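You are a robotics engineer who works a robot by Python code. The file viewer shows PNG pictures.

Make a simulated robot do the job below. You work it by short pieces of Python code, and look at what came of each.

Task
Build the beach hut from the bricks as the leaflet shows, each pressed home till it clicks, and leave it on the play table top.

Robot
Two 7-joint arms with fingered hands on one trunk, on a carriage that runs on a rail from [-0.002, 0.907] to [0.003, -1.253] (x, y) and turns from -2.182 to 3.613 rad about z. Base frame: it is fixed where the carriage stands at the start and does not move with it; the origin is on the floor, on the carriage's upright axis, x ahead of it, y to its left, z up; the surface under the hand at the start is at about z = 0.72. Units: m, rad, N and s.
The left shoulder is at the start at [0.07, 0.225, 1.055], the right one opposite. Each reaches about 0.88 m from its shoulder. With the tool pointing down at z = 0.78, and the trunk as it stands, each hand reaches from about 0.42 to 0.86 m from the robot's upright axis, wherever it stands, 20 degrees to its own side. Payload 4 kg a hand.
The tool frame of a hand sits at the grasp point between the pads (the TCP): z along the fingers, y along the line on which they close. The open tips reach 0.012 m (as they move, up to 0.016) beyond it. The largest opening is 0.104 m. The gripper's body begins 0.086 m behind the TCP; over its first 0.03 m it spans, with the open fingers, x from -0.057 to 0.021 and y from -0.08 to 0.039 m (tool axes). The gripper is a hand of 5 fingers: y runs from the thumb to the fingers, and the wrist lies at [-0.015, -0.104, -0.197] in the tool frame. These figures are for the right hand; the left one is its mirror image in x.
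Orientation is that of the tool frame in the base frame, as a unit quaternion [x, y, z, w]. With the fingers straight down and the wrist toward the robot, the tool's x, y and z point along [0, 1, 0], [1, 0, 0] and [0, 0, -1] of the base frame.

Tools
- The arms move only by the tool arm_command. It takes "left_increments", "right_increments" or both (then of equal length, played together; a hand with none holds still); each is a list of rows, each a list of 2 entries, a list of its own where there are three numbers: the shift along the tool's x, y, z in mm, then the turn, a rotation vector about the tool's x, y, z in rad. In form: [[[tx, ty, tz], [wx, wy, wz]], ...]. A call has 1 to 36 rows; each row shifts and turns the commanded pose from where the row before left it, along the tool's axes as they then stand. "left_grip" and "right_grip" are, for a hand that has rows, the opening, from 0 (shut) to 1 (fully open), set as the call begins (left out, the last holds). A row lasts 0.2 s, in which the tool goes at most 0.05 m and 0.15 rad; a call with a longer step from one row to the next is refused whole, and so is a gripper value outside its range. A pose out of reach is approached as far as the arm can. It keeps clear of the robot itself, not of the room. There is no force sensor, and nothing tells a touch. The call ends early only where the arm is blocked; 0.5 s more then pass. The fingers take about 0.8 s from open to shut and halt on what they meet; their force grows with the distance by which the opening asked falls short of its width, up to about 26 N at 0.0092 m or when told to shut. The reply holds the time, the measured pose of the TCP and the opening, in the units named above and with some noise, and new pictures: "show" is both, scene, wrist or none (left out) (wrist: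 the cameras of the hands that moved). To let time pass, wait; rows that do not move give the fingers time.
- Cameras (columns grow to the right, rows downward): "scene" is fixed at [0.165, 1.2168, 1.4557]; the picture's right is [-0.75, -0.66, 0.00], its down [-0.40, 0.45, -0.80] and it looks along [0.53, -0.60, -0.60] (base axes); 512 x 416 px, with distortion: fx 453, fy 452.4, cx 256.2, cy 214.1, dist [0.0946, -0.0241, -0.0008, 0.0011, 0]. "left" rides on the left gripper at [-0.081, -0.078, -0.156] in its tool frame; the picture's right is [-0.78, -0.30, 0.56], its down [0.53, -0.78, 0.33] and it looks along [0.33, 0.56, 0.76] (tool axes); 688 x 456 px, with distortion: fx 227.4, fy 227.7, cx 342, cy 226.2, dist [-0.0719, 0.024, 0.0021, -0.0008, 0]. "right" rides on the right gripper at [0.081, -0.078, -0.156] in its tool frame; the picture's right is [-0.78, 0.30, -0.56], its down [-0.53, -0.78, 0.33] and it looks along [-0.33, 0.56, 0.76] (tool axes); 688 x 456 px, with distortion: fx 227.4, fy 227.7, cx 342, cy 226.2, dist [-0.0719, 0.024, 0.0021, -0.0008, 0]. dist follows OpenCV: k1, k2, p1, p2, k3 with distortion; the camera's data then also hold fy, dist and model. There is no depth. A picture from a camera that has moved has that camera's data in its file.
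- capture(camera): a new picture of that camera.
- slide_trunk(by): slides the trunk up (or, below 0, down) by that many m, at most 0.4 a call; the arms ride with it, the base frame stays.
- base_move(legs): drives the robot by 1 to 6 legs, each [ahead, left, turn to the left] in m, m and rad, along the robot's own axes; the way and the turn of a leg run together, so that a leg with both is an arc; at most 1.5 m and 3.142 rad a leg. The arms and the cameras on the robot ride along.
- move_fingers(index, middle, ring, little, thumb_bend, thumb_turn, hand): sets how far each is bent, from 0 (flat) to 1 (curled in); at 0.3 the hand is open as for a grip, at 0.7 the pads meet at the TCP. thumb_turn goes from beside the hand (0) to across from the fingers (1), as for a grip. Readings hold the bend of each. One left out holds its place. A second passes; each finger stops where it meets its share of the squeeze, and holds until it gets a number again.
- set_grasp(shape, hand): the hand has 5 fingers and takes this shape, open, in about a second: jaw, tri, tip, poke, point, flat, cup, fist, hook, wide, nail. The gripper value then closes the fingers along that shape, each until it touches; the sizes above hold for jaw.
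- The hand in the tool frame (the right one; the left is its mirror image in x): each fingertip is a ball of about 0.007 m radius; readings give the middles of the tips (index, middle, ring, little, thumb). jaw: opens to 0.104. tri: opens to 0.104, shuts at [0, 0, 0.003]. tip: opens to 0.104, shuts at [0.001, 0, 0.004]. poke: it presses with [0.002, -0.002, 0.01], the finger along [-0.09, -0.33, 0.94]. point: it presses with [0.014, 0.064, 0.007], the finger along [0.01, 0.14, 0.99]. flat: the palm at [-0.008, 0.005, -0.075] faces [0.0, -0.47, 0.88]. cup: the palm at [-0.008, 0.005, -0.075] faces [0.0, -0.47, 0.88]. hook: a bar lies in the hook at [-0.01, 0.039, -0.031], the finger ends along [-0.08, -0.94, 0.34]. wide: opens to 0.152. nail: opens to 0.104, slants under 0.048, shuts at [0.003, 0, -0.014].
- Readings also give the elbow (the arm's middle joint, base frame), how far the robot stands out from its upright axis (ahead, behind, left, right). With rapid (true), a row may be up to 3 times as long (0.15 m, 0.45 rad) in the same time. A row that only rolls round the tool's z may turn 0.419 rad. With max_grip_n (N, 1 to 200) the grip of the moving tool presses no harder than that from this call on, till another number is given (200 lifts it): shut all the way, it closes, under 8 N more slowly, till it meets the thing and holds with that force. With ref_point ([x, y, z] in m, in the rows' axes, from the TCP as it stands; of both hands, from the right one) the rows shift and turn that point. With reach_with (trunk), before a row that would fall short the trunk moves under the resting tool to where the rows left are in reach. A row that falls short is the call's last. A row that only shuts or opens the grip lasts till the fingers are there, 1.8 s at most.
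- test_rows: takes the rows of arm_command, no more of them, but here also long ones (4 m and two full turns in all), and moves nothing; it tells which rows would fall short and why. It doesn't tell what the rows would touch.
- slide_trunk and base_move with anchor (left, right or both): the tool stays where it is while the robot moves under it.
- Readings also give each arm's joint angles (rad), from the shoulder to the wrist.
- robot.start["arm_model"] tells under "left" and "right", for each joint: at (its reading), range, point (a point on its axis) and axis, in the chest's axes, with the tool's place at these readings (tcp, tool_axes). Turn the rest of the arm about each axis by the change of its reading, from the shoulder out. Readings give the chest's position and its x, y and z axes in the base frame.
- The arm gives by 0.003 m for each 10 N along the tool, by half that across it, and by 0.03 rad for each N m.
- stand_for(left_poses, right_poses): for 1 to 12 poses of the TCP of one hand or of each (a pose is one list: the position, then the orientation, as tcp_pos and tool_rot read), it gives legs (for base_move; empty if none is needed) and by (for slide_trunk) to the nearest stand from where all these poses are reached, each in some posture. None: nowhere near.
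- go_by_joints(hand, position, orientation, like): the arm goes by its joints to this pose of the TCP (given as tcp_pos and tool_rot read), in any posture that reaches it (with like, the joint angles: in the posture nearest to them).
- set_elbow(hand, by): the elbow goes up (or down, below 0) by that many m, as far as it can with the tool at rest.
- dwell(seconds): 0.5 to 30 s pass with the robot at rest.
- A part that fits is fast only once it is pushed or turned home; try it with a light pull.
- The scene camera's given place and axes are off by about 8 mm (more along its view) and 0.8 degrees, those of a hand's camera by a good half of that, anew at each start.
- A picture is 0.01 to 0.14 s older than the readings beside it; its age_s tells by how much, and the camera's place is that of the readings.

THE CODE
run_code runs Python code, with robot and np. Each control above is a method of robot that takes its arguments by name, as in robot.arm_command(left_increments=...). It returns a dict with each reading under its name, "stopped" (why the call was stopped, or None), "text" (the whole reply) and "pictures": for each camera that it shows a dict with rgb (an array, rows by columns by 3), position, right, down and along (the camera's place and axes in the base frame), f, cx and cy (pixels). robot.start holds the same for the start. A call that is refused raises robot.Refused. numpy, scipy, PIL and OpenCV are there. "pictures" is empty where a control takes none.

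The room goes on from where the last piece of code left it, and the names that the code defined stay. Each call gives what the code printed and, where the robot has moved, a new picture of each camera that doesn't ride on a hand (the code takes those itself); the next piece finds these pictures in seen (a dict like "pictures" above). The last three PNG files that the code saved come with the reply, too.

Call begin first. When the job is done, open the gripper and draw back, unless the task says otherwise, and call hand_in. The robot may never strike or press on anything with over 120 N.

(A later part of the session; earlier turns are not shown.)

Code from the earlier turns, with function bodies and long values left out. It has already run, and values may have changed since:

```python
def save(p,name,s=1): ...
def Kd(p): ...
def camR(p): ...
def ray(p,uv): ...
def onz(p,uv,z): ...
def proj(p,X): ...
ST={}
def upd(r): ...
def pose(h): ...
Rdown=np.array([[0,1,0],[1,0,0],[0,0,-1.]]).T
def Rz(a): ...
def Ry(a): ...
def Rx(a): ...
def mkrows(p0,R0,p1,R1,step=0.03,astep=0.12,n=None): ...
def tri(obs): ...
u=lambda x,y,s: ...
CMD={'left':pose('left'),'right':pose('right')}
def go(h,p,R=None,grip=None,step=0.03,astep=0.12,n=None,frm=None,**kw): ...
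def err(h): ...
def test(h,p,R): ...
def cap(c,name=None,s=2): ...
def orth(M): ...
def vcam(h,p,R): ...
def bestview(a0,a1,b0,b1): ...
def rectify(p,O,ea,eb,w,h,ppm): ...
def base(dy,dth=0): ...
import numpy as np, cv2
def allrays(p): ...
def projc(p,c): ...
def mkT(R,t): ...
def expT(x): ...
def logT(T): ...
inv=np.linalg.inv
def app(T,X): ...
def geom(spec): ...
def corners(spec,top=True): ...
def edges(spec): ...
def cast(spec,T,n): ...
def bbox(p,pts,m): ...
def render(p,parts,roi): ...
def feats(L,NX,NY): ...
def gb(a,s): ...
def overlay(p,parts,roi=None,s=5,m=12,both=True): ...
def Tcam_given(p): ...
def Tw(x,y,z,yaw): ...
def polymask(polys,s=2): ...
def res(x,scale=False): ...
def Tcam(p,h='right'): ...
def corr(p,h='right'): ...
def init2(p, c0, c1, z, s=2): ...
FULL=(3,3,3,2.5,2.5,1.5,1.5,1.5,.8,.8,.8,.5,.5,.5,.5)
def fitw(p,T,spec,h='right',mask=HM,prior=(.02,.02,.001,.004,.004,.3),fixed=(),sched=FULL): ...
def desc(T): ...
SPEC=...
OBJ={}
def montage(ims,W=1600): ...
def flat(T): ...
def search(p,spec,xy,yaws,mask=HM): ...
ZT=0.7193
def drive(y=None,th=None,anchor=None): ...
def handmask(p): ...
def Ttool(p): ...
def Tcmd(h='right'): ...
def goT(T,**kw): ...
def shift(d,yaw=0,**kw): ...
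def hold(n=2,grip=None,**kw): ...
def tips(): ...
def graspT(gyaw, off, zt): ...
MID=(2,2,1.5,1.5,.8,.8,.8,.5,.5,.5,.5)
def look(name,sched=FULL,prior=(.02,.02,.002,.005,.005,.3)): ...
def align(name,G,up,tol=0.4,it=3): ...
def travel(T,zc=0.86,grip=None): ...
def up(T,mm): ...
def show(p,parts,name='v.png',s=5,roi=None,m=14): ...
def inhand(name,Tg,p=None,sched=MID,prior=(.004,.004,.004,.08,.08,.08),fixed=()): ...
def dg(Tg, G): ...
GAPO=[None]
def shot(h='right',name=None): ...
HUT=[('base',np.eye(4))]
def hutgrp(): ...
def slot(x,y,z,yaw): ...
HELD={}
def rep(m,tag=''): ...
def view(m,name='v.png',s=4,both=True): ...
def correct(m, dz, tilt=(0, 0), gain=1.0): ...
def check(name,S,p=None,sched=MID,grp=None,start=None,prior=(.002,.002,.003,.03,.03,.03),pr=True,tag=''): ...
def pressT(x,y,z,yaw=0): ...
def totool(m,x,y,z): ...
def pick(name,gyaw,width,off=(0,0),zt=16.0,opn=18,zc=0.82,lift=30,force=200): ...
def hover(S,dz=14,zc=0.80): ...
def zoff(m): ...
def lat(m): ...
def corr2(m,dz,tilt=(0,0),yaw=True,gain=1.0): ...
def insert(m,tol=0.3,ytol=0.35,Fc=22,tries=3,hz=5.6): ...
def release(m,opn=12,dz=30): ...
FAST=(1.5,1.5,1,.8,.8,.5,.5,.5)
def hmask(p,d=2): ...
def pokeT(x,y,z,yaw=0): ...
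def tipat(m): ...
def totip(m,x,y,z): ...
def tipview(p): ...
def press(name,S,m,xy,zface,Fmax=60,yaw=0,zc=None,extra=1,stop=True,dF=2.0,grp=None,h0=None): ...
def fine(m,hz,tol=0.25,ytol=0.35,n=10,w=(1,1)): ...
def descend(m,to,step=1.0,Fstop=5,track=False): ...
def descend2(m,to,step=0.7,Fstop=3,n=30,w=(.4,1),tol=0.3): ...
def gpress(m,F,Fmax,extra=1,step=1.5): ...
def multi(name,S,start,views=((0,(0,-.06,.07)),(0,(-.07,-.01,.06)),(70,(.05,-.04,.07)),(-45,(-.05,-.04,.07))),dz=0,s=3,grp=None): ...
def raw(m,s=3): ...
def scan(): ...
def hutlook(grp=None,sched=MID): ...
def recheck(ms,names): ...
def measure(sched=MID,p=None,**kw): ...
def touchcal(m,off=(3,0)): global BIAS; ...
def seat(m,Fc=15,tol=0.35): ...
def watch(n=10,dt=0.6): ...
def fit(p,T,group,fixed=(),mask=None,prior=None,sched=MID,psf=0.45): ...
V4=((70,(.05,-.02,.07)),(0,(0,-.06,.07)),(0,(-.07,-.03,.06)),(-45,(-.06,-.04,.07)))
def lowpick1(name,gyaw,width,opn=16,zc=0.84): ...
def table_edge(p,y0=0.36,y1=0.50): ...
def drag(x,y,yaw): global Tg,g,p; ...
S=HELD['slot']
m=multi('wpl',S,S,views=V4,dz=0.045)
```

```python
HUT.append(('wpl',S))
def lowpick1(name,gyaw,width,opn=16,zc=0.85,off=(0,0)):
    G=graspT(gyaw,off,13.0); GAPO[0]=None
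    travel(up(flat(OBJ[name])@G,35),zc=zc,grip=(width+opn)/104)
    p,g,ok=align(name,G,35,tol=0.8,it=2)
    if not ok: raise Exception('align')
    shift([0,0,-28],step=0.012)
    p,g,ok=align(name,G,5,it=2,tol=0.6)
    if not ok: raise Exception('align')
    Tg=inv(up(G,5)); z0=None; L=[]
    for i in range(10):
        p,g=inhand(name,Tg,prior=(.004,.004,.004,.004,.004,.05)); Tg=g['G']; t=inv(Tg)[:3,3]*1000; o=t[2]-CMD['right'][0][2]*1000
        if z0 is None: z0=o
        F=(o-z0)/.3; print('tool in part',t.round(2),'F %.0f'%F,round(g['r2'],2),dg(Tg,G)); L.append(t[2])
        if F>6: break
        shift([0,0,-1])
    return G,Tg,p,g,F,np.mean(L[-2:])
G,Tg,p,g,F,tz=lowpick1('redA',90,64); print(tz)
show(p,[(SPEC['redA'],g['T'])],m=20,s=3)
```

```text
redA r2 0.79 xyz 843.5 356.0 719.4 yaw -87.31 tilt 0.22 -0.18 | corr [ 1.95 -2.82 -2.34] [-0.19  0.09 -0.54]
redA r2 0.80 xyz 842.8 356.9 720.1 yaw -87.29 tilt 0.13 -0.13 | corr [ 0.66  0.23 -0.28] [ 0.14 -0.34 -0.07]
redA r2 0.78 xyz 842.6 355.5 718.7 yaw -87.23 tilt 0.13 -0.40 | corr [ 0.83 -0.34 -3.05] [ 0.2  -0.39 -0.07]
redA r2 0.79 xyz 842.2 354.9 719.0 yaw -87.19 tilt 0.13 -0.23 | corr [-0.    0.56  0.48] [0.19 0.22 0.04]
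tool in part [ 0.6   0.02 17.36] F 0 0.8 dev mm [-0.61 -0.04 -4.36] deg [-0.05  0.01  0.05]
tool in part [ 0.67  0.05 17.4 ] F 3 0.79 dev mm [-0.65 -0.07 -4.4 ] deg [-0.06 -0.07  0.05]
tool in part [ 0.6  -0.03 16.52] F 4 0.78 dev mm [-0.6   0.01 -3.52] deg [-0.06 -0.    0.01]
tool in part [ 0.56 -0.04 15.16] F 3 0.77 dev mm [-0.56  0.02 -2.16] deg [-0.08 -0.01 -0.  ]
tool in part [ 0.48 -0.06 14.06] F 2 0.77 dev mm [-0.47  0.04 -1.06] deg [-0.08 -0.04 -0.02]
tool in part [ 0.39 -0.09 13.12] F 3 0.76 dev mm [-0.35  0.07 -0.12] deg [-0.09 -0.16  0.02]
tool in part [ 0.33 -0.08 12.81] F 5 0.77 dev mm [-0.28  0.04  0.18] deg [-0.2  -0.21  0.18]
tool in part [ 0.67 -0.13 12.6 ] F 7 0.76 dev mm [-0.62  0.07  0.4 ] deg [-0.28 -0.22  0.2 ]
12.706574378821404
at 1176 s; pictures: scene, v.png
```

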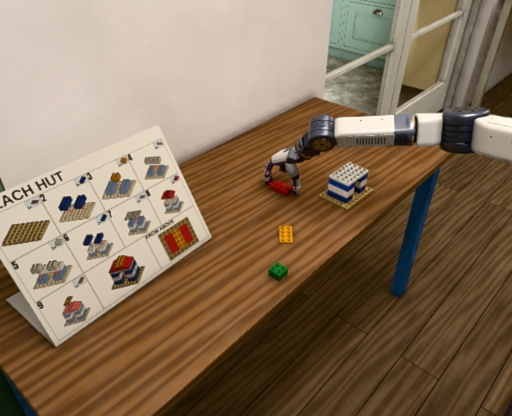

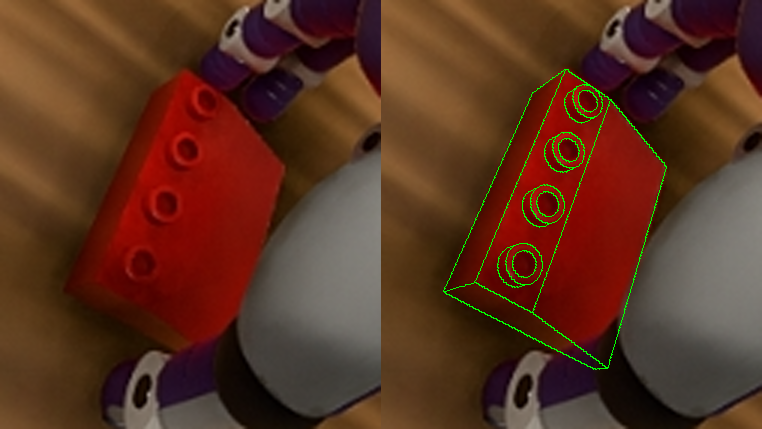

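```python
def lowpick2(name,G,Tg,F,width,force=200,lift=50):
    shift([0,0,max(F-3,0)*.3+0.7])
    hold(3,grip=(width+5)/104); hold(5,grip=0.0,max_grip_n=force); GAPO[0]=0.06
    p,g=inhand(name,Tg,prior=(.003,.003,.003,.02,.02,.05)); print('shut',dg(g['G'],G),round(g['r2'],2),ST['right_finger_gap'],tips())
    shift([0,0,lift],step=0.008); p,g=inhand(name,g['G'],prior=(.003,.003,.003,.02,.02,.05)); print('lift',dg(g['G'],G),round(g['r2'],2),ST['right_finger_gap'],tips())
    HELD.update(name=name,G=g['G'],G0=G,width=width)
    return overlay(p,[(SPEC[name],g['T'])],m=16,s=3)
im=lowpick2('redA',G,Tg,F,64); HELD['e']=0.3
m=hover(slot(0,-24,70.4,-90),dz=14,zc=0.84)
montage([im,view(m,None,s=3)],1300).save('v.png')
```

```text
shut dev mm [-0.64  1.56  0.56] deg [-0.04 -0.81  0.51] 0.75 0.0519 [[8.1, 37.5, 3.5], [-9.2, 37.2, 4.1], [-0.2, -36.1, 3.1]]
lift dev mm [-0.35  2.13 -0.3 ] deg [ 0.36 -0.55  0.57] 0.75 0.0519 [[8.1, 37.5, 3.5], [-9.2, 37.2, 4.1], [-0.2, -36.1, 3.1]]
hover d [-0.59  0.67 16.02] rot [-0.94  0.22  1.86] | tool [ -2.26 -23.55  99.22] cmdz 96.60 | r2 0.89 0.83 | plate 693.0 252.4
at 1187 s; pictures: scene, v.png
```

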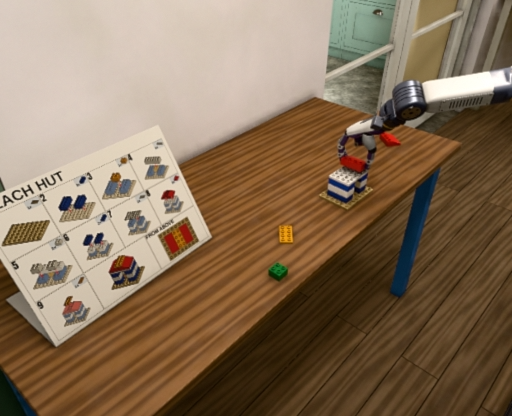

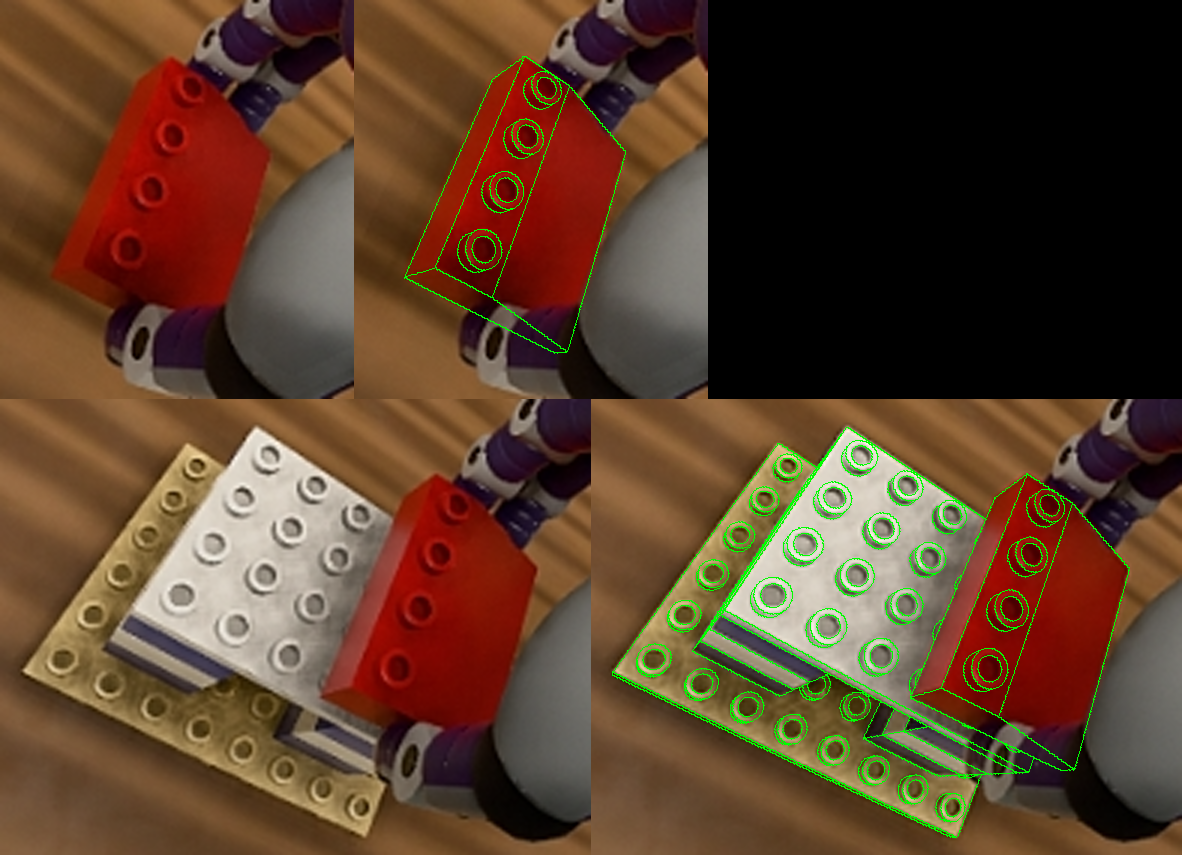

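```python
BIAS=np.array([0.0,0.0])
corr2(m,8,tilt=m['rv'][:2]*0.7); m=measure(); rep(m,'a')
m,F,ok=seat(m,Fc=15); print(ok,dg(HELD['G'],G),tips())
if ok: m=gpress(m,F+2,50,extra=2,step=2.5)
```

```text
a d [0.32 1.33 8.53] rot [-0.19 -0.22 -0.43] | tool [ -1.48 -23.34  91.6 ] cmdz 88.58 | r2 0.89 0.84 | plate 693.1 253.3
c d [-0.13  0.97  5.72] rot [ 0.13  0.02 -1.48] | tool [ -1.36 -24.88  88.25] cmdz 85.54 | r2 0.89 0.84 | plate 694.6 253.4
c d [0.8  0.24 5.34] rot [ 0.19 -0.2  -0.63] | tool [ -0.69 -25.44  88.22] cmdz 85.54 | r2 0.90 0.84 | plate 693.9 253.0
c d [-0.09 -1.23  5.41] rot [-0.09  0.14  1.01] | tool [ -1.44 -26.2   88.12] cmdz 85.54 | r2 0.89 0.88 | plate 693.2 253.6
c d [-0.27  0.38  5.76] rot [-0.06  0.36  0.43] | tool [ -1.33 -24.73  88.13] cmdz 85.54 | r2 0.89 0.87 | plate 693.1 253.0
c d [-0.28  0.48  5.89] rot [-0.11  0.34 -0.04] | tool [ -1.33 -24.64  88.2 ] cmdz 85.54 | r2 0.89 0.86 | plate 693.2 253.2
c d [ 0.69 -0.37  5.41] rot [-0.1   0.09  0.05] | tool [ -0.67 -25.35  88.08] cmdz 85.54 | r2 0.89 0.84 | plate 693.6 253.2
F -1 d [-0.25  0.53  4.59] rot [-0.07  0.31  0.01] | tool [ -1.35 -24.59  86.95] cmdz 84.74 | r2 0.89 0.88 | plate 694.4 252.3
F  1 d [0.72 0.16 4.22] rot [ 0.06 -0.01 -0.62] | tool [ -0.65 -25.27  86.89] cmdz 83.94 | r2 0.90 0.85 | plate 694.3 253.6
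F  2 d [-0.38  0.01  4.14] rot [0.01 0.34 0.09] | tool [ -1.3  -25.66  86.27] cmdz 83.14 | r2 0.89 0.88 | plate 693.6 252.8
F  4 d [-0.48  0.09  4.25] rot [-0.2   0.42  0.13] | tool [ -1.32 -25.39  86.14] cmdz 82.34 | r2 0.89 0.88 | plate 693.4 252.6
F  6 d [-0.58  0.1   4.24] rot [-0.35  0.44  0.08] | tool [ -1.34 -25.28  85.99] cmdz 81.54 | r2 0.89 0.88 | plate 693.4 252.6
F  4 d [-0.67  0.14  4.33] rot [-0.33  0.57  0.05] | tool [ -1.35 -25.26  86.05] cmdz 82.34 | r2 0.89 0.88 | plate 693.4 252.6
F  4 d [-0.66  0.13  4.33] rot [-0.36  0.55  0.06] | tool [ -1.37 -25.26  86.06] cmdz 82.34 | r2 0.89 0.89 | plate 693.4 252.6
F  4 d [-0.51  0.12  4.2 ] rot [-0.33  0.41  0.09] | tool [ -1.33 -25.07  86.04] cmdz 82.34 | r2 0.89 0.88 | plate 693.8 252.4
F  4 d [-0.49  0.12  4.17] rot [-0.4   0.48  0.04] | tool [ -1.25 -24.92  85.97] cmdz 82.34 | r2 0.89 0.89 | plate 694.0 252.8
F  6 d [-0.51  0.09  4.13] rot [-0.41  0.48  0.09] | tool [ -1.26 -24.94  85.82] cmdz 81.54 | r2 0.89 0.90 | plate 694.0 252.7
F  4 d [-0.33 -0.    3.9 ] rot [-0.41  0.37  0.11] | tool [ -1.19 -25.02  85.95] cmdz 82.34 | r2 0.89 0.88 | plate 694.0 252.8
F  6 d [-0.52  0.11  4.16] rot [-0.42  0.53  0.06] | tool [ -1.25 -25.01  85.82] cmdz 81.54 | r2 0.89 0.89 | plate 694.1 252.8
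F  4 d [-0.38  0.08  4.  ] rot [-0.35  0.33  0.09] | tool [ -1.17 -25.17  85.94] cmdz 82.34 | r2 0.89 0.88 | plate 694.7 252.0
F  6 d [-0.43  0.11  4.07] rot [-0.33  0.4   0.07] | tool [ -1.15 -25.24  85.86] cmdz 81.54 | r2 0.89 0.87 | plate 694.6 252.0
F  8 d [-0.39  0.08  3.99] rot [-0.33  0.37  0.08] | tool [ -1.12 -25.23  85.71] cmdz 80.74 | r2 0.89 0.88 | plate 694.7 252.1
F 11 d [-0.45  0.1   4.03] rot [-0.33  0.37  0.08] | tool [ -1.12 -25.24  85.67] cmdz 79.94 | r2 0.88 0.89 | plate 694.7 252.1
F  3 d [-0.27  0.02  3.84] rot [-0.34  0.26  0.11] | tool [ -1.12 -25.27  85.88] cmdz 82.44 | r2 0.89 0.88 | plate 694.7 252.1
F  5 d [-0.17 -0.    3.7 ] rot [-0.33  0.26  0.1 ] | tool [ -0.99 -25.22  85.72] cmdz 81.64 | r2 0.89 0.89 | plate 696.3 251.6
F 14 d [-0.42  0.09  3.95] rot [-0.33  0.36  0.04] | tool [ -1.05 -25.24  85.56] cmdz 78.69 | r2 0.89 0.89 | plate 696.3 251.7
True dev mm [-1.12  0.67  1.54] deg [-0.76 -0.78  0.55] [[9.1, 35.7, 4.0], [-8.2, 36.3, 3.9], [0.1, -35.9, 3.4]]
F 23 d [-0.16 -0.03  3.54] rot [-0.3   0.1   0.07] | tool [ -0.83 -25.24  85.06] cmdz 76.19 | r2 0.89 0.89 | plate 694.9 251.9
F 30 d [-0.33  0.06  3.7 ] rot [-0.46  0.11  0.05] | tool [ -0.89 -25.08  84.72] cmdz 73.69 | r2 0.89 0.88 | plate 694.9 251.9
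F 38 d [-0.32  0.02  3.57] rot [-0.46  0.    0.01] | tool [ -0.85 -25.01  84.4 ] cmdz 71.19 | r2 0.89 0.90 | plate 695.4 251.8
F 45 d [-0.32  0.02  3.46] rot [-0.46 -0.05  0.08] | tool [ -0.76 -24.96  84.  ] cmdz 68.69 | r2 0.89 0.90 | plate 695.4 251.8
F 52 d [-0.19 -0.01  3.27] rot [-0.44 -0.33  0.07] | tool [ -0.69 -24.85  83.74] cmdz 66.19 | r2 0.89 0.90 | plate 694.5 251.3
unl d [ 0.05 -0.06  3.01] rot [-0.48 -0.45  0.2 ] | tool [ -0.71 -25.2   85.04] cmdz 81.51 | r2 0.89 0.90 | plate 693.5 252.4
dev mm [-0.93  0.79  1.12] deg [ 0.04 -0.88  0.6 ]
at 1221 s; pictures: scene
```

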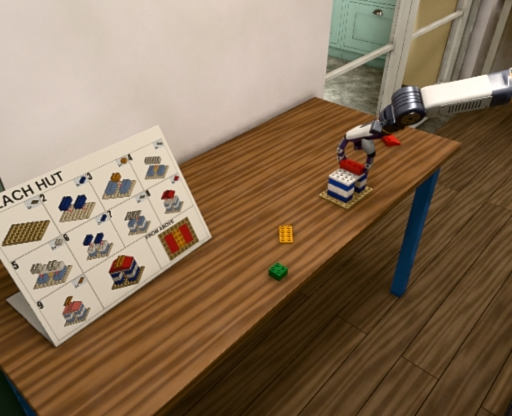

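```python
z0=zoff(m)
shift([0,0,-15],step=0.002); m=measure(FAST); F=(zoff(m)-z0)/.3; rep(m,'F%3.0f'%F)
m=gpress(m,F,80,extra=2,step=1.5)
```

```text
F 45 d [-0.42  0.05  3.46] rot [-0.56 -0.03  0.07] | tool [ -0.24 -24.77  83.62] cmdz 66.51 | r2 0.89 0.90 | plate 693.9 251.1
F 49 d [-0.16  0.01  3.15] rot [-0.43 -0.26  0.11] | tool [ -0.34 -24.58  83.22] cmdz 65.01 | r2 0.89 0.90 | plate 693.8 251.4
F 53 d [-0.05 -0.1   2.96] rot [-0.48 -0.3   0.12] | tool [ -0.21 -24.64  82.86] cmdz 63.51 | r2 0.89 0.90 | plate 693.9 251.4
F 19 d [-0.49 -1.07  0.03] rot [-6.6  -3.62  0.37] | tool [  0.14 -24.89  71.36] cmdz 62.01 | r2 0.87 0.73 | plate 696.3 252.0
slipping
unl d [ 0.   -1.13 -0.47] rot [-6.55 -3.99  0.49] | tool [ -0.05 -24.96  72.26] cmdz 67.53 | r2 0.89 0.75 | plate 695.2 252.0
dev mm [ 0.31  0.17 10.43] deg [ 3.67 -6.93  1.23]
at 1228 s; pictures: scene
```

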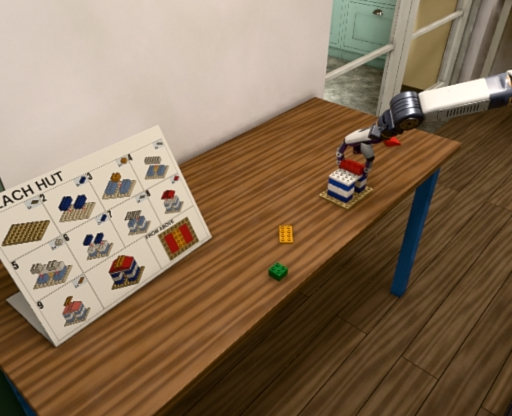

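```python
shift([0,0,1.0])
hold(5,grip=84/104); GAPO[0]=None
shift([0,0,45],step=0.008); S=HELD['slot']
m=check('redA',S,start=up(S,1.5),sched=FULL,prior=(.003,.003,.003,.1,.1,.05))
m=multi('redA',S,m['rel'],views=V4,dz=0.065)
montage([raw(k) for k in m['ms']],1200).save('v.png')
```

```text
d [ 0.1  -0.13  2.48] rot [-0.14 -0.24  0.08] | tool [  0.06 -25.04 115.8 ] cmdz 113.53 | r2 0.91 0.91 | plate 693.6 251.7
 d [ 0.17 -0.12  1.97] rot [-1.13 -0.12  0.08] | tool [ 48.21 -17.82 138.53] cmdz 136.18 | r2 0.92 0.94 | plate 694.6 252.5
 d [ 0.5  -0.28  1.74] rot [-0.18 -0.79  0.09] | tool [ -1.08 -58.73 139.15] cmdz 135.80 | r2 0.92 0.92 | plate 694.0 252.4
 d [-1.97  0.65  4.52] rot [ 0.58  0.41 -0.13] | tool [-71.62 -30.02 127.69] cmdz 124.55 | r2 0.90 0.90 | plate 695.5 252.3
 d [ 0.36 -0.34  2.29] rot [-0.3  -0.66  0.1 ] | tool [-60.26 -38.13 137.71] cmdz 134.70 | r2 0.91 0.88 | plate 693.8 252.4
ALL [ 0.14 -0.22  2.33] [-0.31 -0.38  0.02]
at 1245 s; pictures: scene, v.png
```

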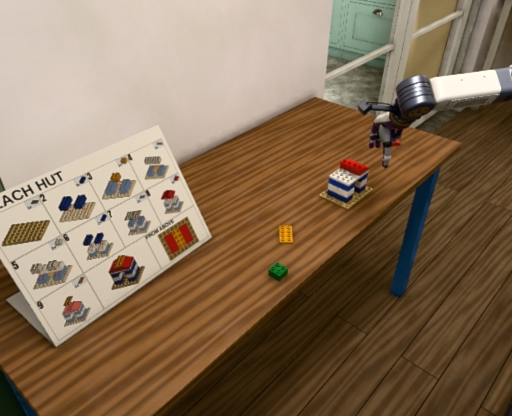

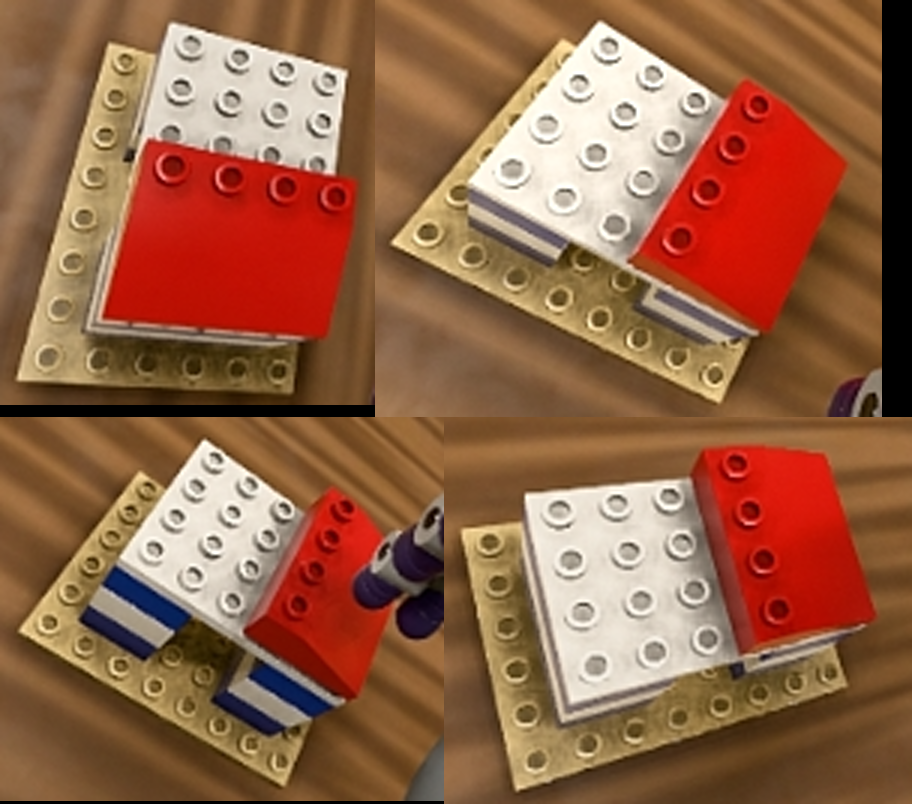

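```python
def press(name,S,m,xy,zface,Fmax=60,yaw=0,zc=None,extra=1,stop=True,dF=2.0,grp=None,h0=None,slip=7):
    if h0 is None: h0=m['d'][2]+1.0
    zt=zface+h0+13.5
    if ST['right_finger_gap']>0.002: hold(5,grip=0.0,max_grip_n=200)
    T=pressT(xy[0],xy[1],zt+7,yaw)
    travel(T,zc=max(T[2,3],min(CMD['right'][0][2],T[2,3]+.02)) if zc is None else zc)
    def chk(tag='',pr=True):
        nonlocal m
        b=OBJ['base'].copy(); m2=check(name,S,start=m['rel'],pr=False,grp=grp)
        if m2['gh']['r2']<0.8 or m2['gb']['r2']<0.6:
            OBJ['base']=b; m2=check(name,S,p=m2['p'],start=m['rel'],pr=False,grp=grp,sched=(4,4,4,3,3,3)+FULL)
            if m2['gh']['r2']<0.75: OBJ['base']=b; rep(m2,'LOST'); return False
        m=m2
        if pr: rep(m,tag)
        return True
    chk(pr=False); totool(m,xy[0],xy[1],zt+1.5); chk(pr=False)
    if np.abs(m['tool'][:2,3]*1000-xy).max()>0.7: totool(m,xy[0],xy[1],zt+1); chk(pr=False)
    rep(m,'p'); z0=zoff(m); zk=err('right')[0][2]; n=0; F=0
    for i in range(30):
        shift([0,0,-dF if F<8 or F>Fmax-25 else -dF*1.5],step=0.002)
        if not chk(pr=False): break
        F=max((zoff(m)-z0)/.3,(err('right')[0][2]-zk)/.3-4)
        if F>5: rep(m,'F%3.0f'%F)
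        if np.abs(m['tool'][:2,3]*1000-xy).max()>slip: print('tips slid'); break
        if stop and m['d'][2]<0.6 and np.abs(m['rv'][:2]).max()<1.2 and F>15: n+=1
        if n>extra or F>Fmax: break
    shift([0,0,max(F,0)*.3+9],step=0.004)
    chk('up'); return m
m=press('redA',S,m,(0,-26.5),83.0,Fmax=82,yaw=90,zc=0.855,h0=2.4,dF=2.0,extra=3)
show(m['p'],m['parts'],s=3,m=5)
```

```text
p d [-0.32 -1.1   3.44] rot [ 0.02 -0.51 -0.19] | tool [ -0.16 -26.25 102.41] cmdz 97.99 | r2 0.91 0.97 | plate 694.3 252.3
F  6 d [-0.43 -1.36  3.75] rot [-0.71 -0.55 -0.14] | tool [  0.01 -26.42 102.09] cmdz 95.99 | r2 0.91 0.97 | plate 694.4 252.4
F 12 d [-0.41 -1.54  4.29] rot [-0.24 -1.3  -0.42] | tool [ -0.18 -25.88 101.87] cmdz 93.99 | r2 0.91 0.97 | plate 694.7 252.0
F 21 d [-0.48 -1.49  4.1 ] rot [-0.79 -0.89 -0.24] | tool [ -0.29 -25.48 101.57] cmdz 90.99 | r2 0.91 0.97 | plate 695.1 252.5
F 30 d [-0.45 -1.89  4.76] rot [-1.94 -1.83 -0.54] | tool [ -1.03 -25.21 101.53] cmdz 87.99 | r2 0.91 0.97 | plate 694.7 252.0
F 35 d [-0.42 -1.51  4.24] rot [-0.7  -1.46 -0.46] | tool [ -0.7  -26.26 100.01] cmdz 84.99 | r2 0.91 0.96 | plate 693.9 250.3
F 41 d [ 0.05 -0.72  1.09] rot [-2.25 -2.07 -0.59] | tool [ -1.42 -26.01  98.58] cmdz 81.99 | r2 0.91 0.96 | plate 693.4 252.5
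F 50 d [-0.04 -0.93  1.48] rot [-2.48 -2.12 -0.45] | tool [ -1.44 -25.9   98.42] cmdz 78.99 | r2 0.91 0.97 | plate 694.5 252.7
F 54 d [ 0.02 -0.   -0.47] rot [ 1.   -1.17 -0.03] | tool [ -0.87 -25.85  96.74] cmdz 75.99 | r2 0.91 0.97 | plate 693.4 251.6
F 61 d [ 0.04  0.01 -0.72] rot [ 0.48 -0.73 -0.08] | tool [ -1.04 -27.11  95.62] cmdz 72.99 | r2 0.91 0.97 | plate 694.2 252.1
F 67 d [-0.01  0.   -0.68] rot [ 0.97 -0.68 -0.02] | tool [ -1.22 -26.88  95.49] cmdz 70.99 | r2 0.91 0.97 | plate 694.0 252.4
F 74 d [-0.03 -0.01 -0.73] rot [ 0.61 -0.69 -0.03] | tool [ -1.18 -26.95  95.49] cmdz 68.99 | r2 0.91 0.97 | plate 694.0 252.5
up d [ 0.01  0.07 -0.65] rot [ 0.46 -0.84  0.01] | tool [  0.78 -29.91 102.28] cmdz 100.07 | r2 0.91 0.97 | plate 693.8 255.2
at 1272 s; pictures: scene, v.png
```

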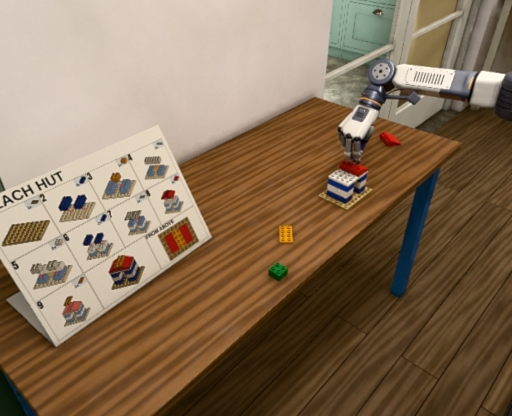

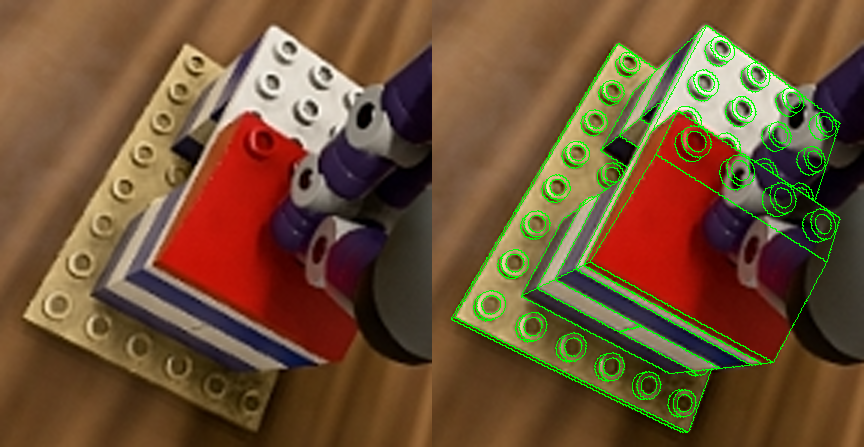

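```python
shift([0,0,15],step=0.01,grip=.082/.104)
m=multi('redA',S,S,views=(V4[0],V4[1],V4[3]),dz=0.065)
HUT.append(('redA',S))
ims=[raw(k) for k in m['ms']]
go('right',[0.62,0.16,0.86],Rz(-20)@Rdown)
drive(y=0.14); print(ST['robot x, y, heading'])
G,Tg,p,g,F,tz=lowpick1('redB',90,64); print(tz,ST['right_joint angles'])
montage(ims+[overlay(p,[(SPEC['redB'],g['T'])],m=16,s=3)],1300).save('v.png')
```

```text
d [ 0.33  0.29 -1.21] rot [ 0.24 -0.28 -0.01] | tool [ 48.87 -19.97 138.41] cmdz 136.53 | r2 0.93 0.95 | plate 693.8 256.2
 d [ 0.43 -0.26 -0.95] rot [-0.19 -0.49  0.13] | tool [ -0.67 -58.37 137.26] cmdz 135.68 | r2 0.92 0.92 | plate 694.2 255.6
 d [ 0.11 -0.16 -0.05] rot [-0.18 -0.39  0.04] | tool [-61.49 -39.44 137.45] cmdz 134.96 | r2 0.91 0.90 | plate 693.2 256.4
ALL [ 0.11 -0.06 -0.06] [-0.04 -0.4   0.06]
[0.0013, 0.1443, 0.521]
redB r2 0.67 xyz 758.5 -104.4 719.1 yaw -126.16 tilt 0.09 -0.04 | corr [ 0.25 -1.4  -0.81] [-0.24 -0.25 -0.99]
redB r2 0.69 xyz 758.6 -106.4 719.4 yaw -126.22 tilt -0.05 -0.10 | corr [ 0.2   0.23 -0.63] [0.25 0.14 0.02]
redB r2 0.66 xyz 758.9 -107.3 719.4 yaw -126.27 tilt -0.22 -0.43 | corr [-0.23 -0.05 -2.05] [ 0.15  0.02 -0.04]
redB r2 0.66 xyz 758.9 -105.6 720.0 yaw -125.93 tilt 0.03 -0.41 | corr [ 0.64  0.5  -0.01] [0.29 0.14 0.21]
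tool in part [-0.14  0.04 17.94] F 0 0.65 dev mm [ 0.31 -0.01 -4.94] deg [ 0.09 -0.57 -0.07]
tool in part [-0.14 -0.08 17.17] F 1 0.63 dev mm [ 0.37  0.13 -4.16] deg [ 0.18 -0.77  0.01]
tool in part [-0.2  -0.18 16.17] F 1 0.57 dev mm [ 0.43  0.25 -3.17] deg [ 0.25 -0.79  0.06]
tool in part [-0.24 -0.28 15.21] F 1 0.58 dev mm [ 0.46  0.36 -2.2 ] deg [ 0.31 -0.83  0.14]
tool in part [-0.24 -0.3  14.08] F 0 0.58 dev mm [ 0.45  0.38 -1.07] deg [ 0.34 -0.88  0.22]
tool in part [-0.22 -0.17 13.52] F 2 0.57 dev mm [ 0.42  0.26 -0.51] deg [ 0.35 -0.85  0.18]
tool in part [ 0.11 -0.24 13.3 ] F 5 0.56 dev mm [ 0.07  0.31 -0.3 ] deg [ 0.31 -0.79  0.32]
tool in part [-0.98 -0.4  13.01] F 7 0.5 dev mm [1.16 0.48 0.01] deg [ 0.31 -0.81  0.28]
13.154090025125525 [0.967, 1.285, -1.175, 1.504, 0.757, -1.279, 1.524]
at 1300 s; pictures: scene, v.png
```

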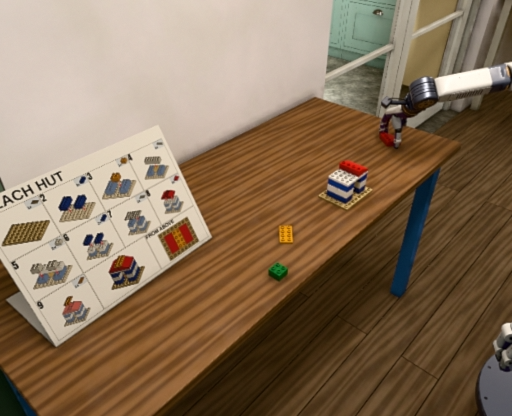

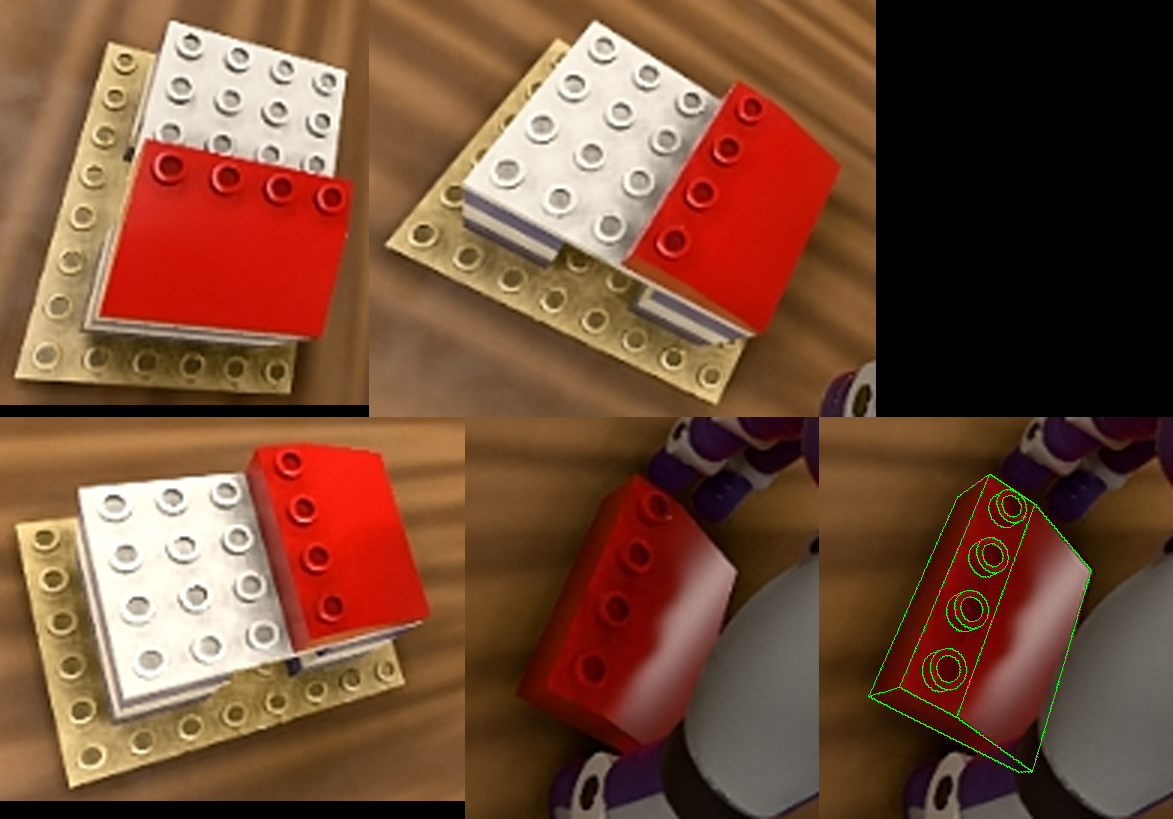

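```python
im=lowpick2('redB',G,Tg,F,64,force=12,lift=25); HELD['e']=0.3
for yaw in (-70,-80,-90,100,110,120):
    R=Rz(yaw)@Rdown
    rows=mkrows(*CMD['right'],np.array([0.67,-0.08,0.76]),Rz(np.clip(yaw,-90,30))@Rdown,0.05,0.15)+mkrows(np.array([0.67,-0.08,0.76]),Rz(np.clip(yaw,-90,30))@Rdown,np.array([0.67,-0.08,0.735]),R,0.05,0.15)
    print(yaw,robot.test_rows(right_increments=rows)['text'][:170].replace('\n',' '))
```

```text
shut dev mm [ 0.92  0.6  -0.14] deg [ 0.34 -0.69  0.42] 0.5 0.0583 [[9.4, 36.6, 3.4], [-9.6, 36.4, 4.1], [0.7, -37.3, 2.5]]
lift dev mm [ 1.24  0.73 -0.53] deg [ 0.31 -1.32  0.23] 0.61 0.0583 [[9.4, 36.6, 3.4], [-9.6, 36.4, 4.1], [0.7, -37.3, 2.5]]
-70 every row is in reach right fingertips at the last pose, as now bent (base frame): [[0.69, -0.111, 0.731], [0.673, -0.117, 0.731], [0.644, -0.084, 0.8], [0.633, -0.088, 0
-80 every row is in reach right fingertips at the last pose, as now bent (base frame): [[0.685, -0.115, 0.731], [0.667, -0.118, 0.731], [0.644, -0.08, 0.8], [0.632, -0.081, 0
-90 every row is in reach right fingertips at the last pose, as now bent (base frame): [[0.679, -0.117, 0.731], [0.661, -0.117, 0.731], [0.645, -0.076, 0.8], [0.633, -0.075, 
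100 every row is in reach right fingertips at the last pose, as now bent (base frame): [[0.655, -0.047, 0.731], [0.672, -0.044, 0.731], [0.695, -0.081, 0.8], [0.707, -0.08, 0
110 every row is in reach right fingertips at the last pose, as now bent (base frame): [[0.649, -0.05, 0.731], [0.666, -0.044, 0.731], [0.695, -0.077, 0.8], [0.707, -0.074, 0
120 every row is in reach right fingertips at the last pose, as now bent (base frame): [[0.644, -0.054, 0.731], [0.66, -0.045, 0.731], [0.694, -0.073, 0.8], [0.705, -0.067, 0
at 1306 s; pictures: scene
```

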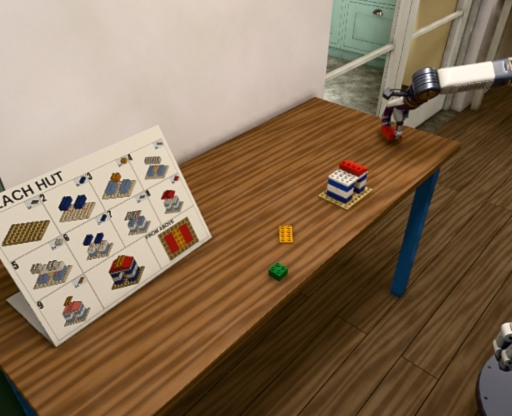

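```python
zc_=CMD['right'][0][2]
go('right',[0.67,-0.08,zc_],Rz(-80)@Rdown,step=0.02)
shift([0,0,-21],step=0.006); zk=err('right')[0][2]
for i in range(8):
    shift([0,0,-1]); hold(1); e_=err('right')[0][2]-zk; print(round(e_,1),ST['right_tcp_pos'])
    if e_>1.6: break
shift([0,0,1.2])
hold(5,grip=82/104,max_grip_n=200); GAPO[0]=None
OBJ['redB']=flat(mkT(*pose('right')[::-1])@HELD['G']); OBJ['redB'][2,3]=ZT
shift([0,0,40],step=0.01)
p,g=look('redB'); print(desc(g['W']),g['r2'])
go('right',[0.67,-0.08,0.80],Rz(10)@Rdown)
G,Tg,p,g,F,tz=lowpick1('redB',-90,64,zc=0.80); print(tz,ST['right_joint angles'])
show(p,[(SPEC['redB'],g['T'])],m=16,s=3)
```

```text
1.1 [0.6691, -0.0818, 0.7351]
1.8 [0.6707, -0.0804, 0.7348]
xyz 669.2 -83.1 718.3 yaw -169.65 tilt 0.15 -0.38 0.7593933442335555
redB r2 0.67 xyz 669.9 -80.2 718.7 yaw -169.56 tilt -0.20 -0.53 | corr [-0.21  4.24 -0.02] [ 0.04 -0.06  0.36]
redB r2 0.70 xyz 669.3 -79.9 718.6 yaw -169.57 tilt -0.19 -0.41 | corr [0.48 0.2  0.01] [ 0.01  0.01 -0.15]
redB r2 0.74 xyz 668.3 -80.2 719.8 yaw -169.65 tilt 0.05 -1.21 | corr [ 0.27 -0.25 -1.8 ] [-0.06 -0.09 -0.25]
redB r2 0.73 xyz 669.1 -79.9 719.4 yaw -169.75 tilt 0.28 -1.04 | corr [-0.41 -0.31  0.37] [-0.03 -0.08 -0.28]
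tool in part [-0.06 -0.1  17.77] F 0 0.73 dev mm [ 0.33  0.18 -4.77] deg [ 0.24 -0.85 -0.26]
tool in part [-0.13 -0.23 16.47] F -1 0.73 dev mm [ 0.46  0.36 -3.46] deg [ 0.48 -1.13 -0.34]
tool in part [-0.22 -0.4  15.13] F -2 0.73 dev mm [ 0.56  0.58 -2.12] deg [ 0.71 -1.26 -0.41]
tool in part [-0.21 -0.42 14.17] F -2 0.74 dev mm [ 0.54  0.62 -1.16] deg [ 0.81 -1.35 -0.42]
tool in part [-0.2  -0.44 13.18] F -2 0.74 dev mm [ 0.5   0.61 -0.16] deg [ 0.76 -1.25 -0.42]
tool in part [-0.21 -0.45 13.16] F 1 0.74 dev mm [ 0.48  0.62 -0.15] deg [ 0.76 -1.18 -0.43]
tool in part [-0.24 -0.46 12.52] F 2 0.73 dev mm [0.51 0.64 0.49] deg [ 0.84 -1.23 -0.41]
tool in part [-0.2  -0.58 12.03] F 4 0.74 dev mm [0.47 0.79 0.99] deg [ 1.04 -1.22 -0.42]
tool in part [-0.19 -0.58 12.21] F 8 0.74 dev mm [0.49 0.83 0.81] deg [ 1.17 -1.37 -0.42]
12.119801861528806 [1.014, 1.365, -1.253, 1.201, 2.231, -1.276, -1.606]
at 1335 s; pictures: scene, v.png
```

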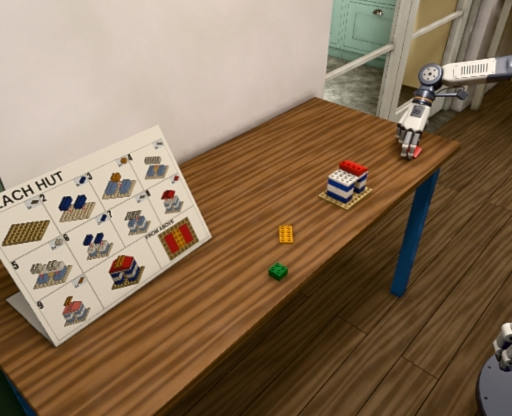

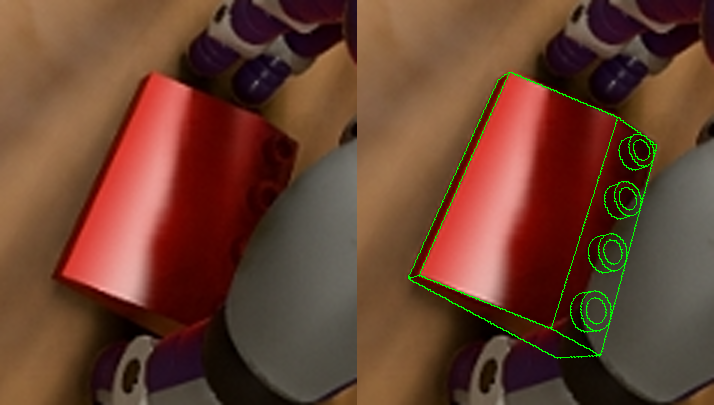

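```python
im=lowpick2('redB',G,Tg,F,64,lift=50); HELD['e']=0.0
go('right',[0.66,-0.02,0.87],Rdown)
drive(y=0.40); print(ST['robot x, y, heading'])
HELD['slot']=slot(0,24,70.4,90)
travel(up(OBJ['base']@slot(0,28,70.4,90)@G,30),zc=0.865)
m=measure(FULL); rep(m,'hover'); print(dg(HELD['G'],G))
BIAS=np.array([0,3.0]); corr2(m,12); m=measure(); rep(m,'a'); print(dg(HELD['G'],G))
montage([im,view(m,None,s=4)],1500).save('v.png')
```

```text
shut dev mm [1.08 1.04 3.46] deg [ 2.68 -0.94 -0.53] 0.77 0.052 [[9.1, 36.2, 3.1], [-8.0, 36.0, 4.5], [-0.7, -36.1, 2.7]]
lift dev mm [2.92 4.28 9.57] deg [ 6.26  0.31 -2.38] 0.52 0.0515 [[9.1, 36.2, 3.1], [-8.0, 36.0, 4.5], [1.4, -35.9, 3.3]]
[-0.0033, 0.3945, 0.523]
hover d [-1.73  3.31 31.27] rot [2.11 2.23 0.37] | tool [ -1.87  26.73 113.99] cmdz 113.33 | r2 0.88 0.87 | plate 694.9 254.2
dev mm [ 0.32 -0.31  0.67] deg [ 1.41 -0.92 -0.08]
a d [-2.19  5.5  10.12] rot [1.24 0.46 0.28] | tool [-2.84 29.28 93.5 ] cmdz 94.05 | r2 0.92 0.88 | plate 694.2 256.8
dev mm [ 0.36 -0.61  0.03] deg [ 0.66 -1.86  0.44]
at 1351 s; pictures: scene, v.png
```

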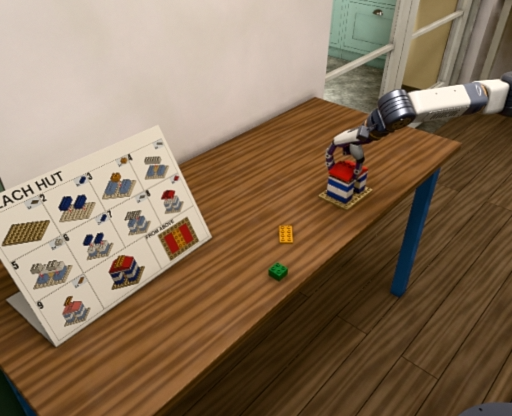

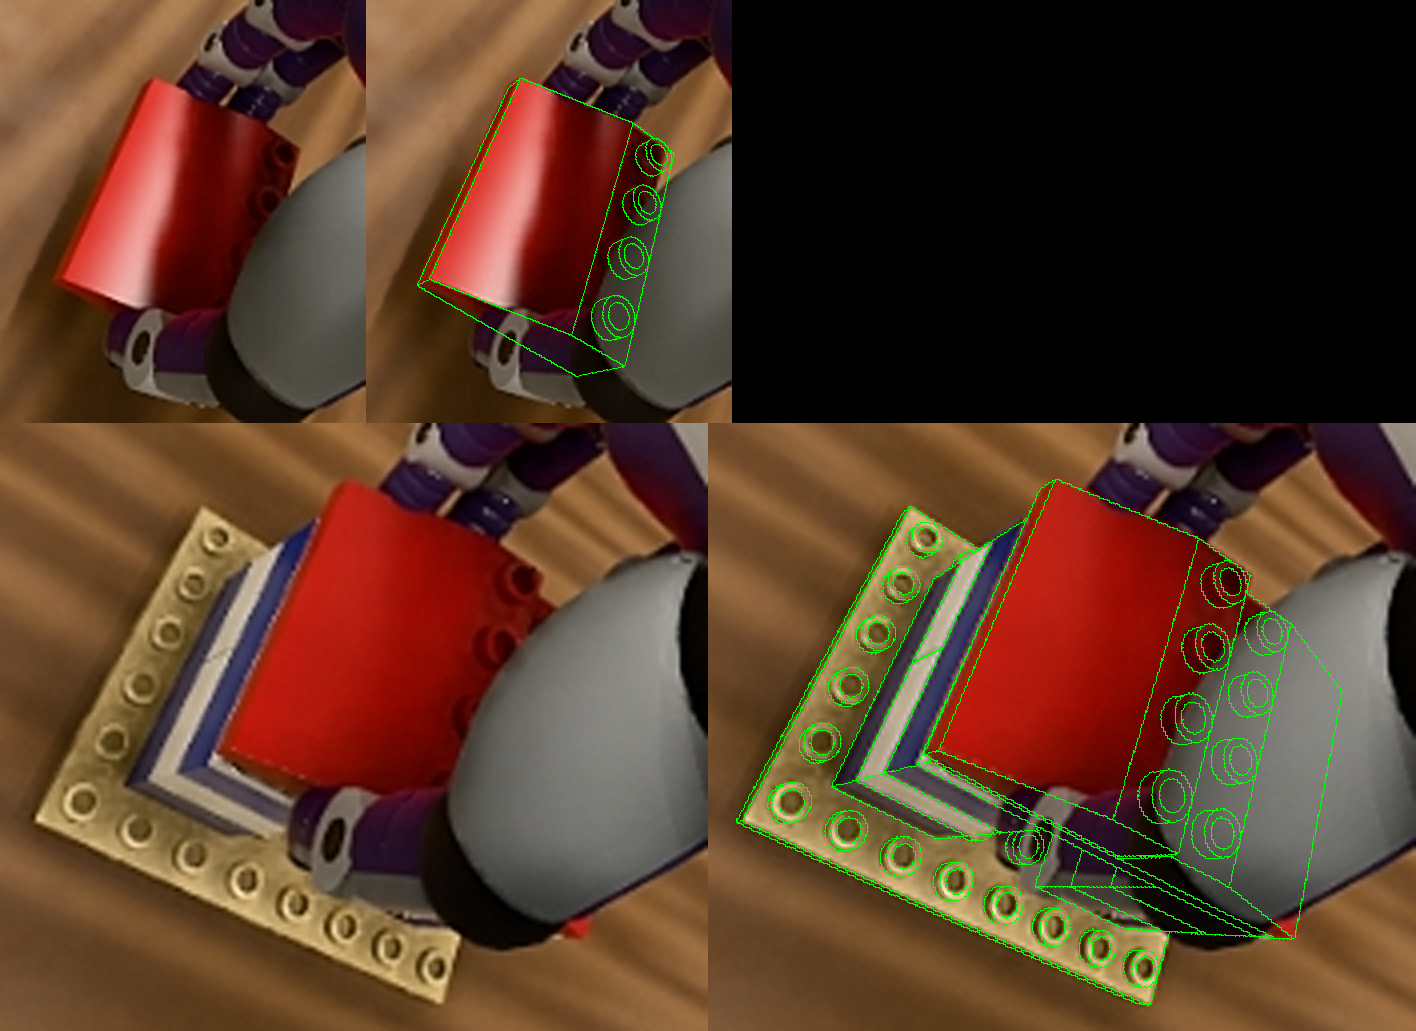

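```python
_measure2=measure
def measure(sched=MID,p=None,**kw):
    if HELD.get('lock'):
        x=logT(HELD['G0']@HELD['G']); x[2]=HELD['lock'][0]/1000; x[3:5]=np.radians(HELD['lock'][1:]); HELD['G']=inv(HELD['G0'])@expT(x)
        kw=dict(gprior=(.003,.003,1e-5,2e-4,2e-4,.05),hprior=(.005,.005,.003,.0015,.0015,.05))
    return _measure2(sched,p,**kw)
HELD['lock']=(0.2,0,0)
for i in range(2):
    m=measure(); rep(m,'l'); print(dg(HELD['G'],G))
BIAS=np.array([0,2.0]); corr2(m,7.5,tilt=m['rv'][:2]*0.5); m=measure(); rep(m,'a')
BIAS=np.array([0,0.8]); corr2(m,6.5); m=measure(); rep(m,'a')
view(m,s=4);
```

```text
l d [-1.99  5.45 10.49] rot [-0.45 -0.01  0.07] | tool [-2.61 29.15 93.7 ] cmdz 94.05 | r2 0.92 0.89 | plate 694.2 256.6
dev mm [ 0.41 -0.62  0.2 ] deg [ 0.   -0.    0.21]
l d [-1.94  5.48 10.52] rot [-0.44 -0.01 -0.14] | tool [-2.59 29.11 93.72] cmdz 94.05 | r2 0.92 0.90 | plate 694.3 256.6
dev mm [ 0.48 -0.65  0.2 ] deg [ 0.   -0.    0.02]
a d [-0.09  1.67  7.35] rot [-0.46 -0.05 -0.65] | tool [-0.66 25.33 90.55] cmdz 91.03 | r2 0.92 0.96 | plate 695.0 256.0
a d [0.76 1.49 6.02] rot [-0.33 -0.29 -0.19] | tool [ 0.14 25.1  89.22] cmdz 90.19 | r2 0.92 0.96 | plate 694.4 256.1
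at 1354 s; pictures: scene, v.png
```

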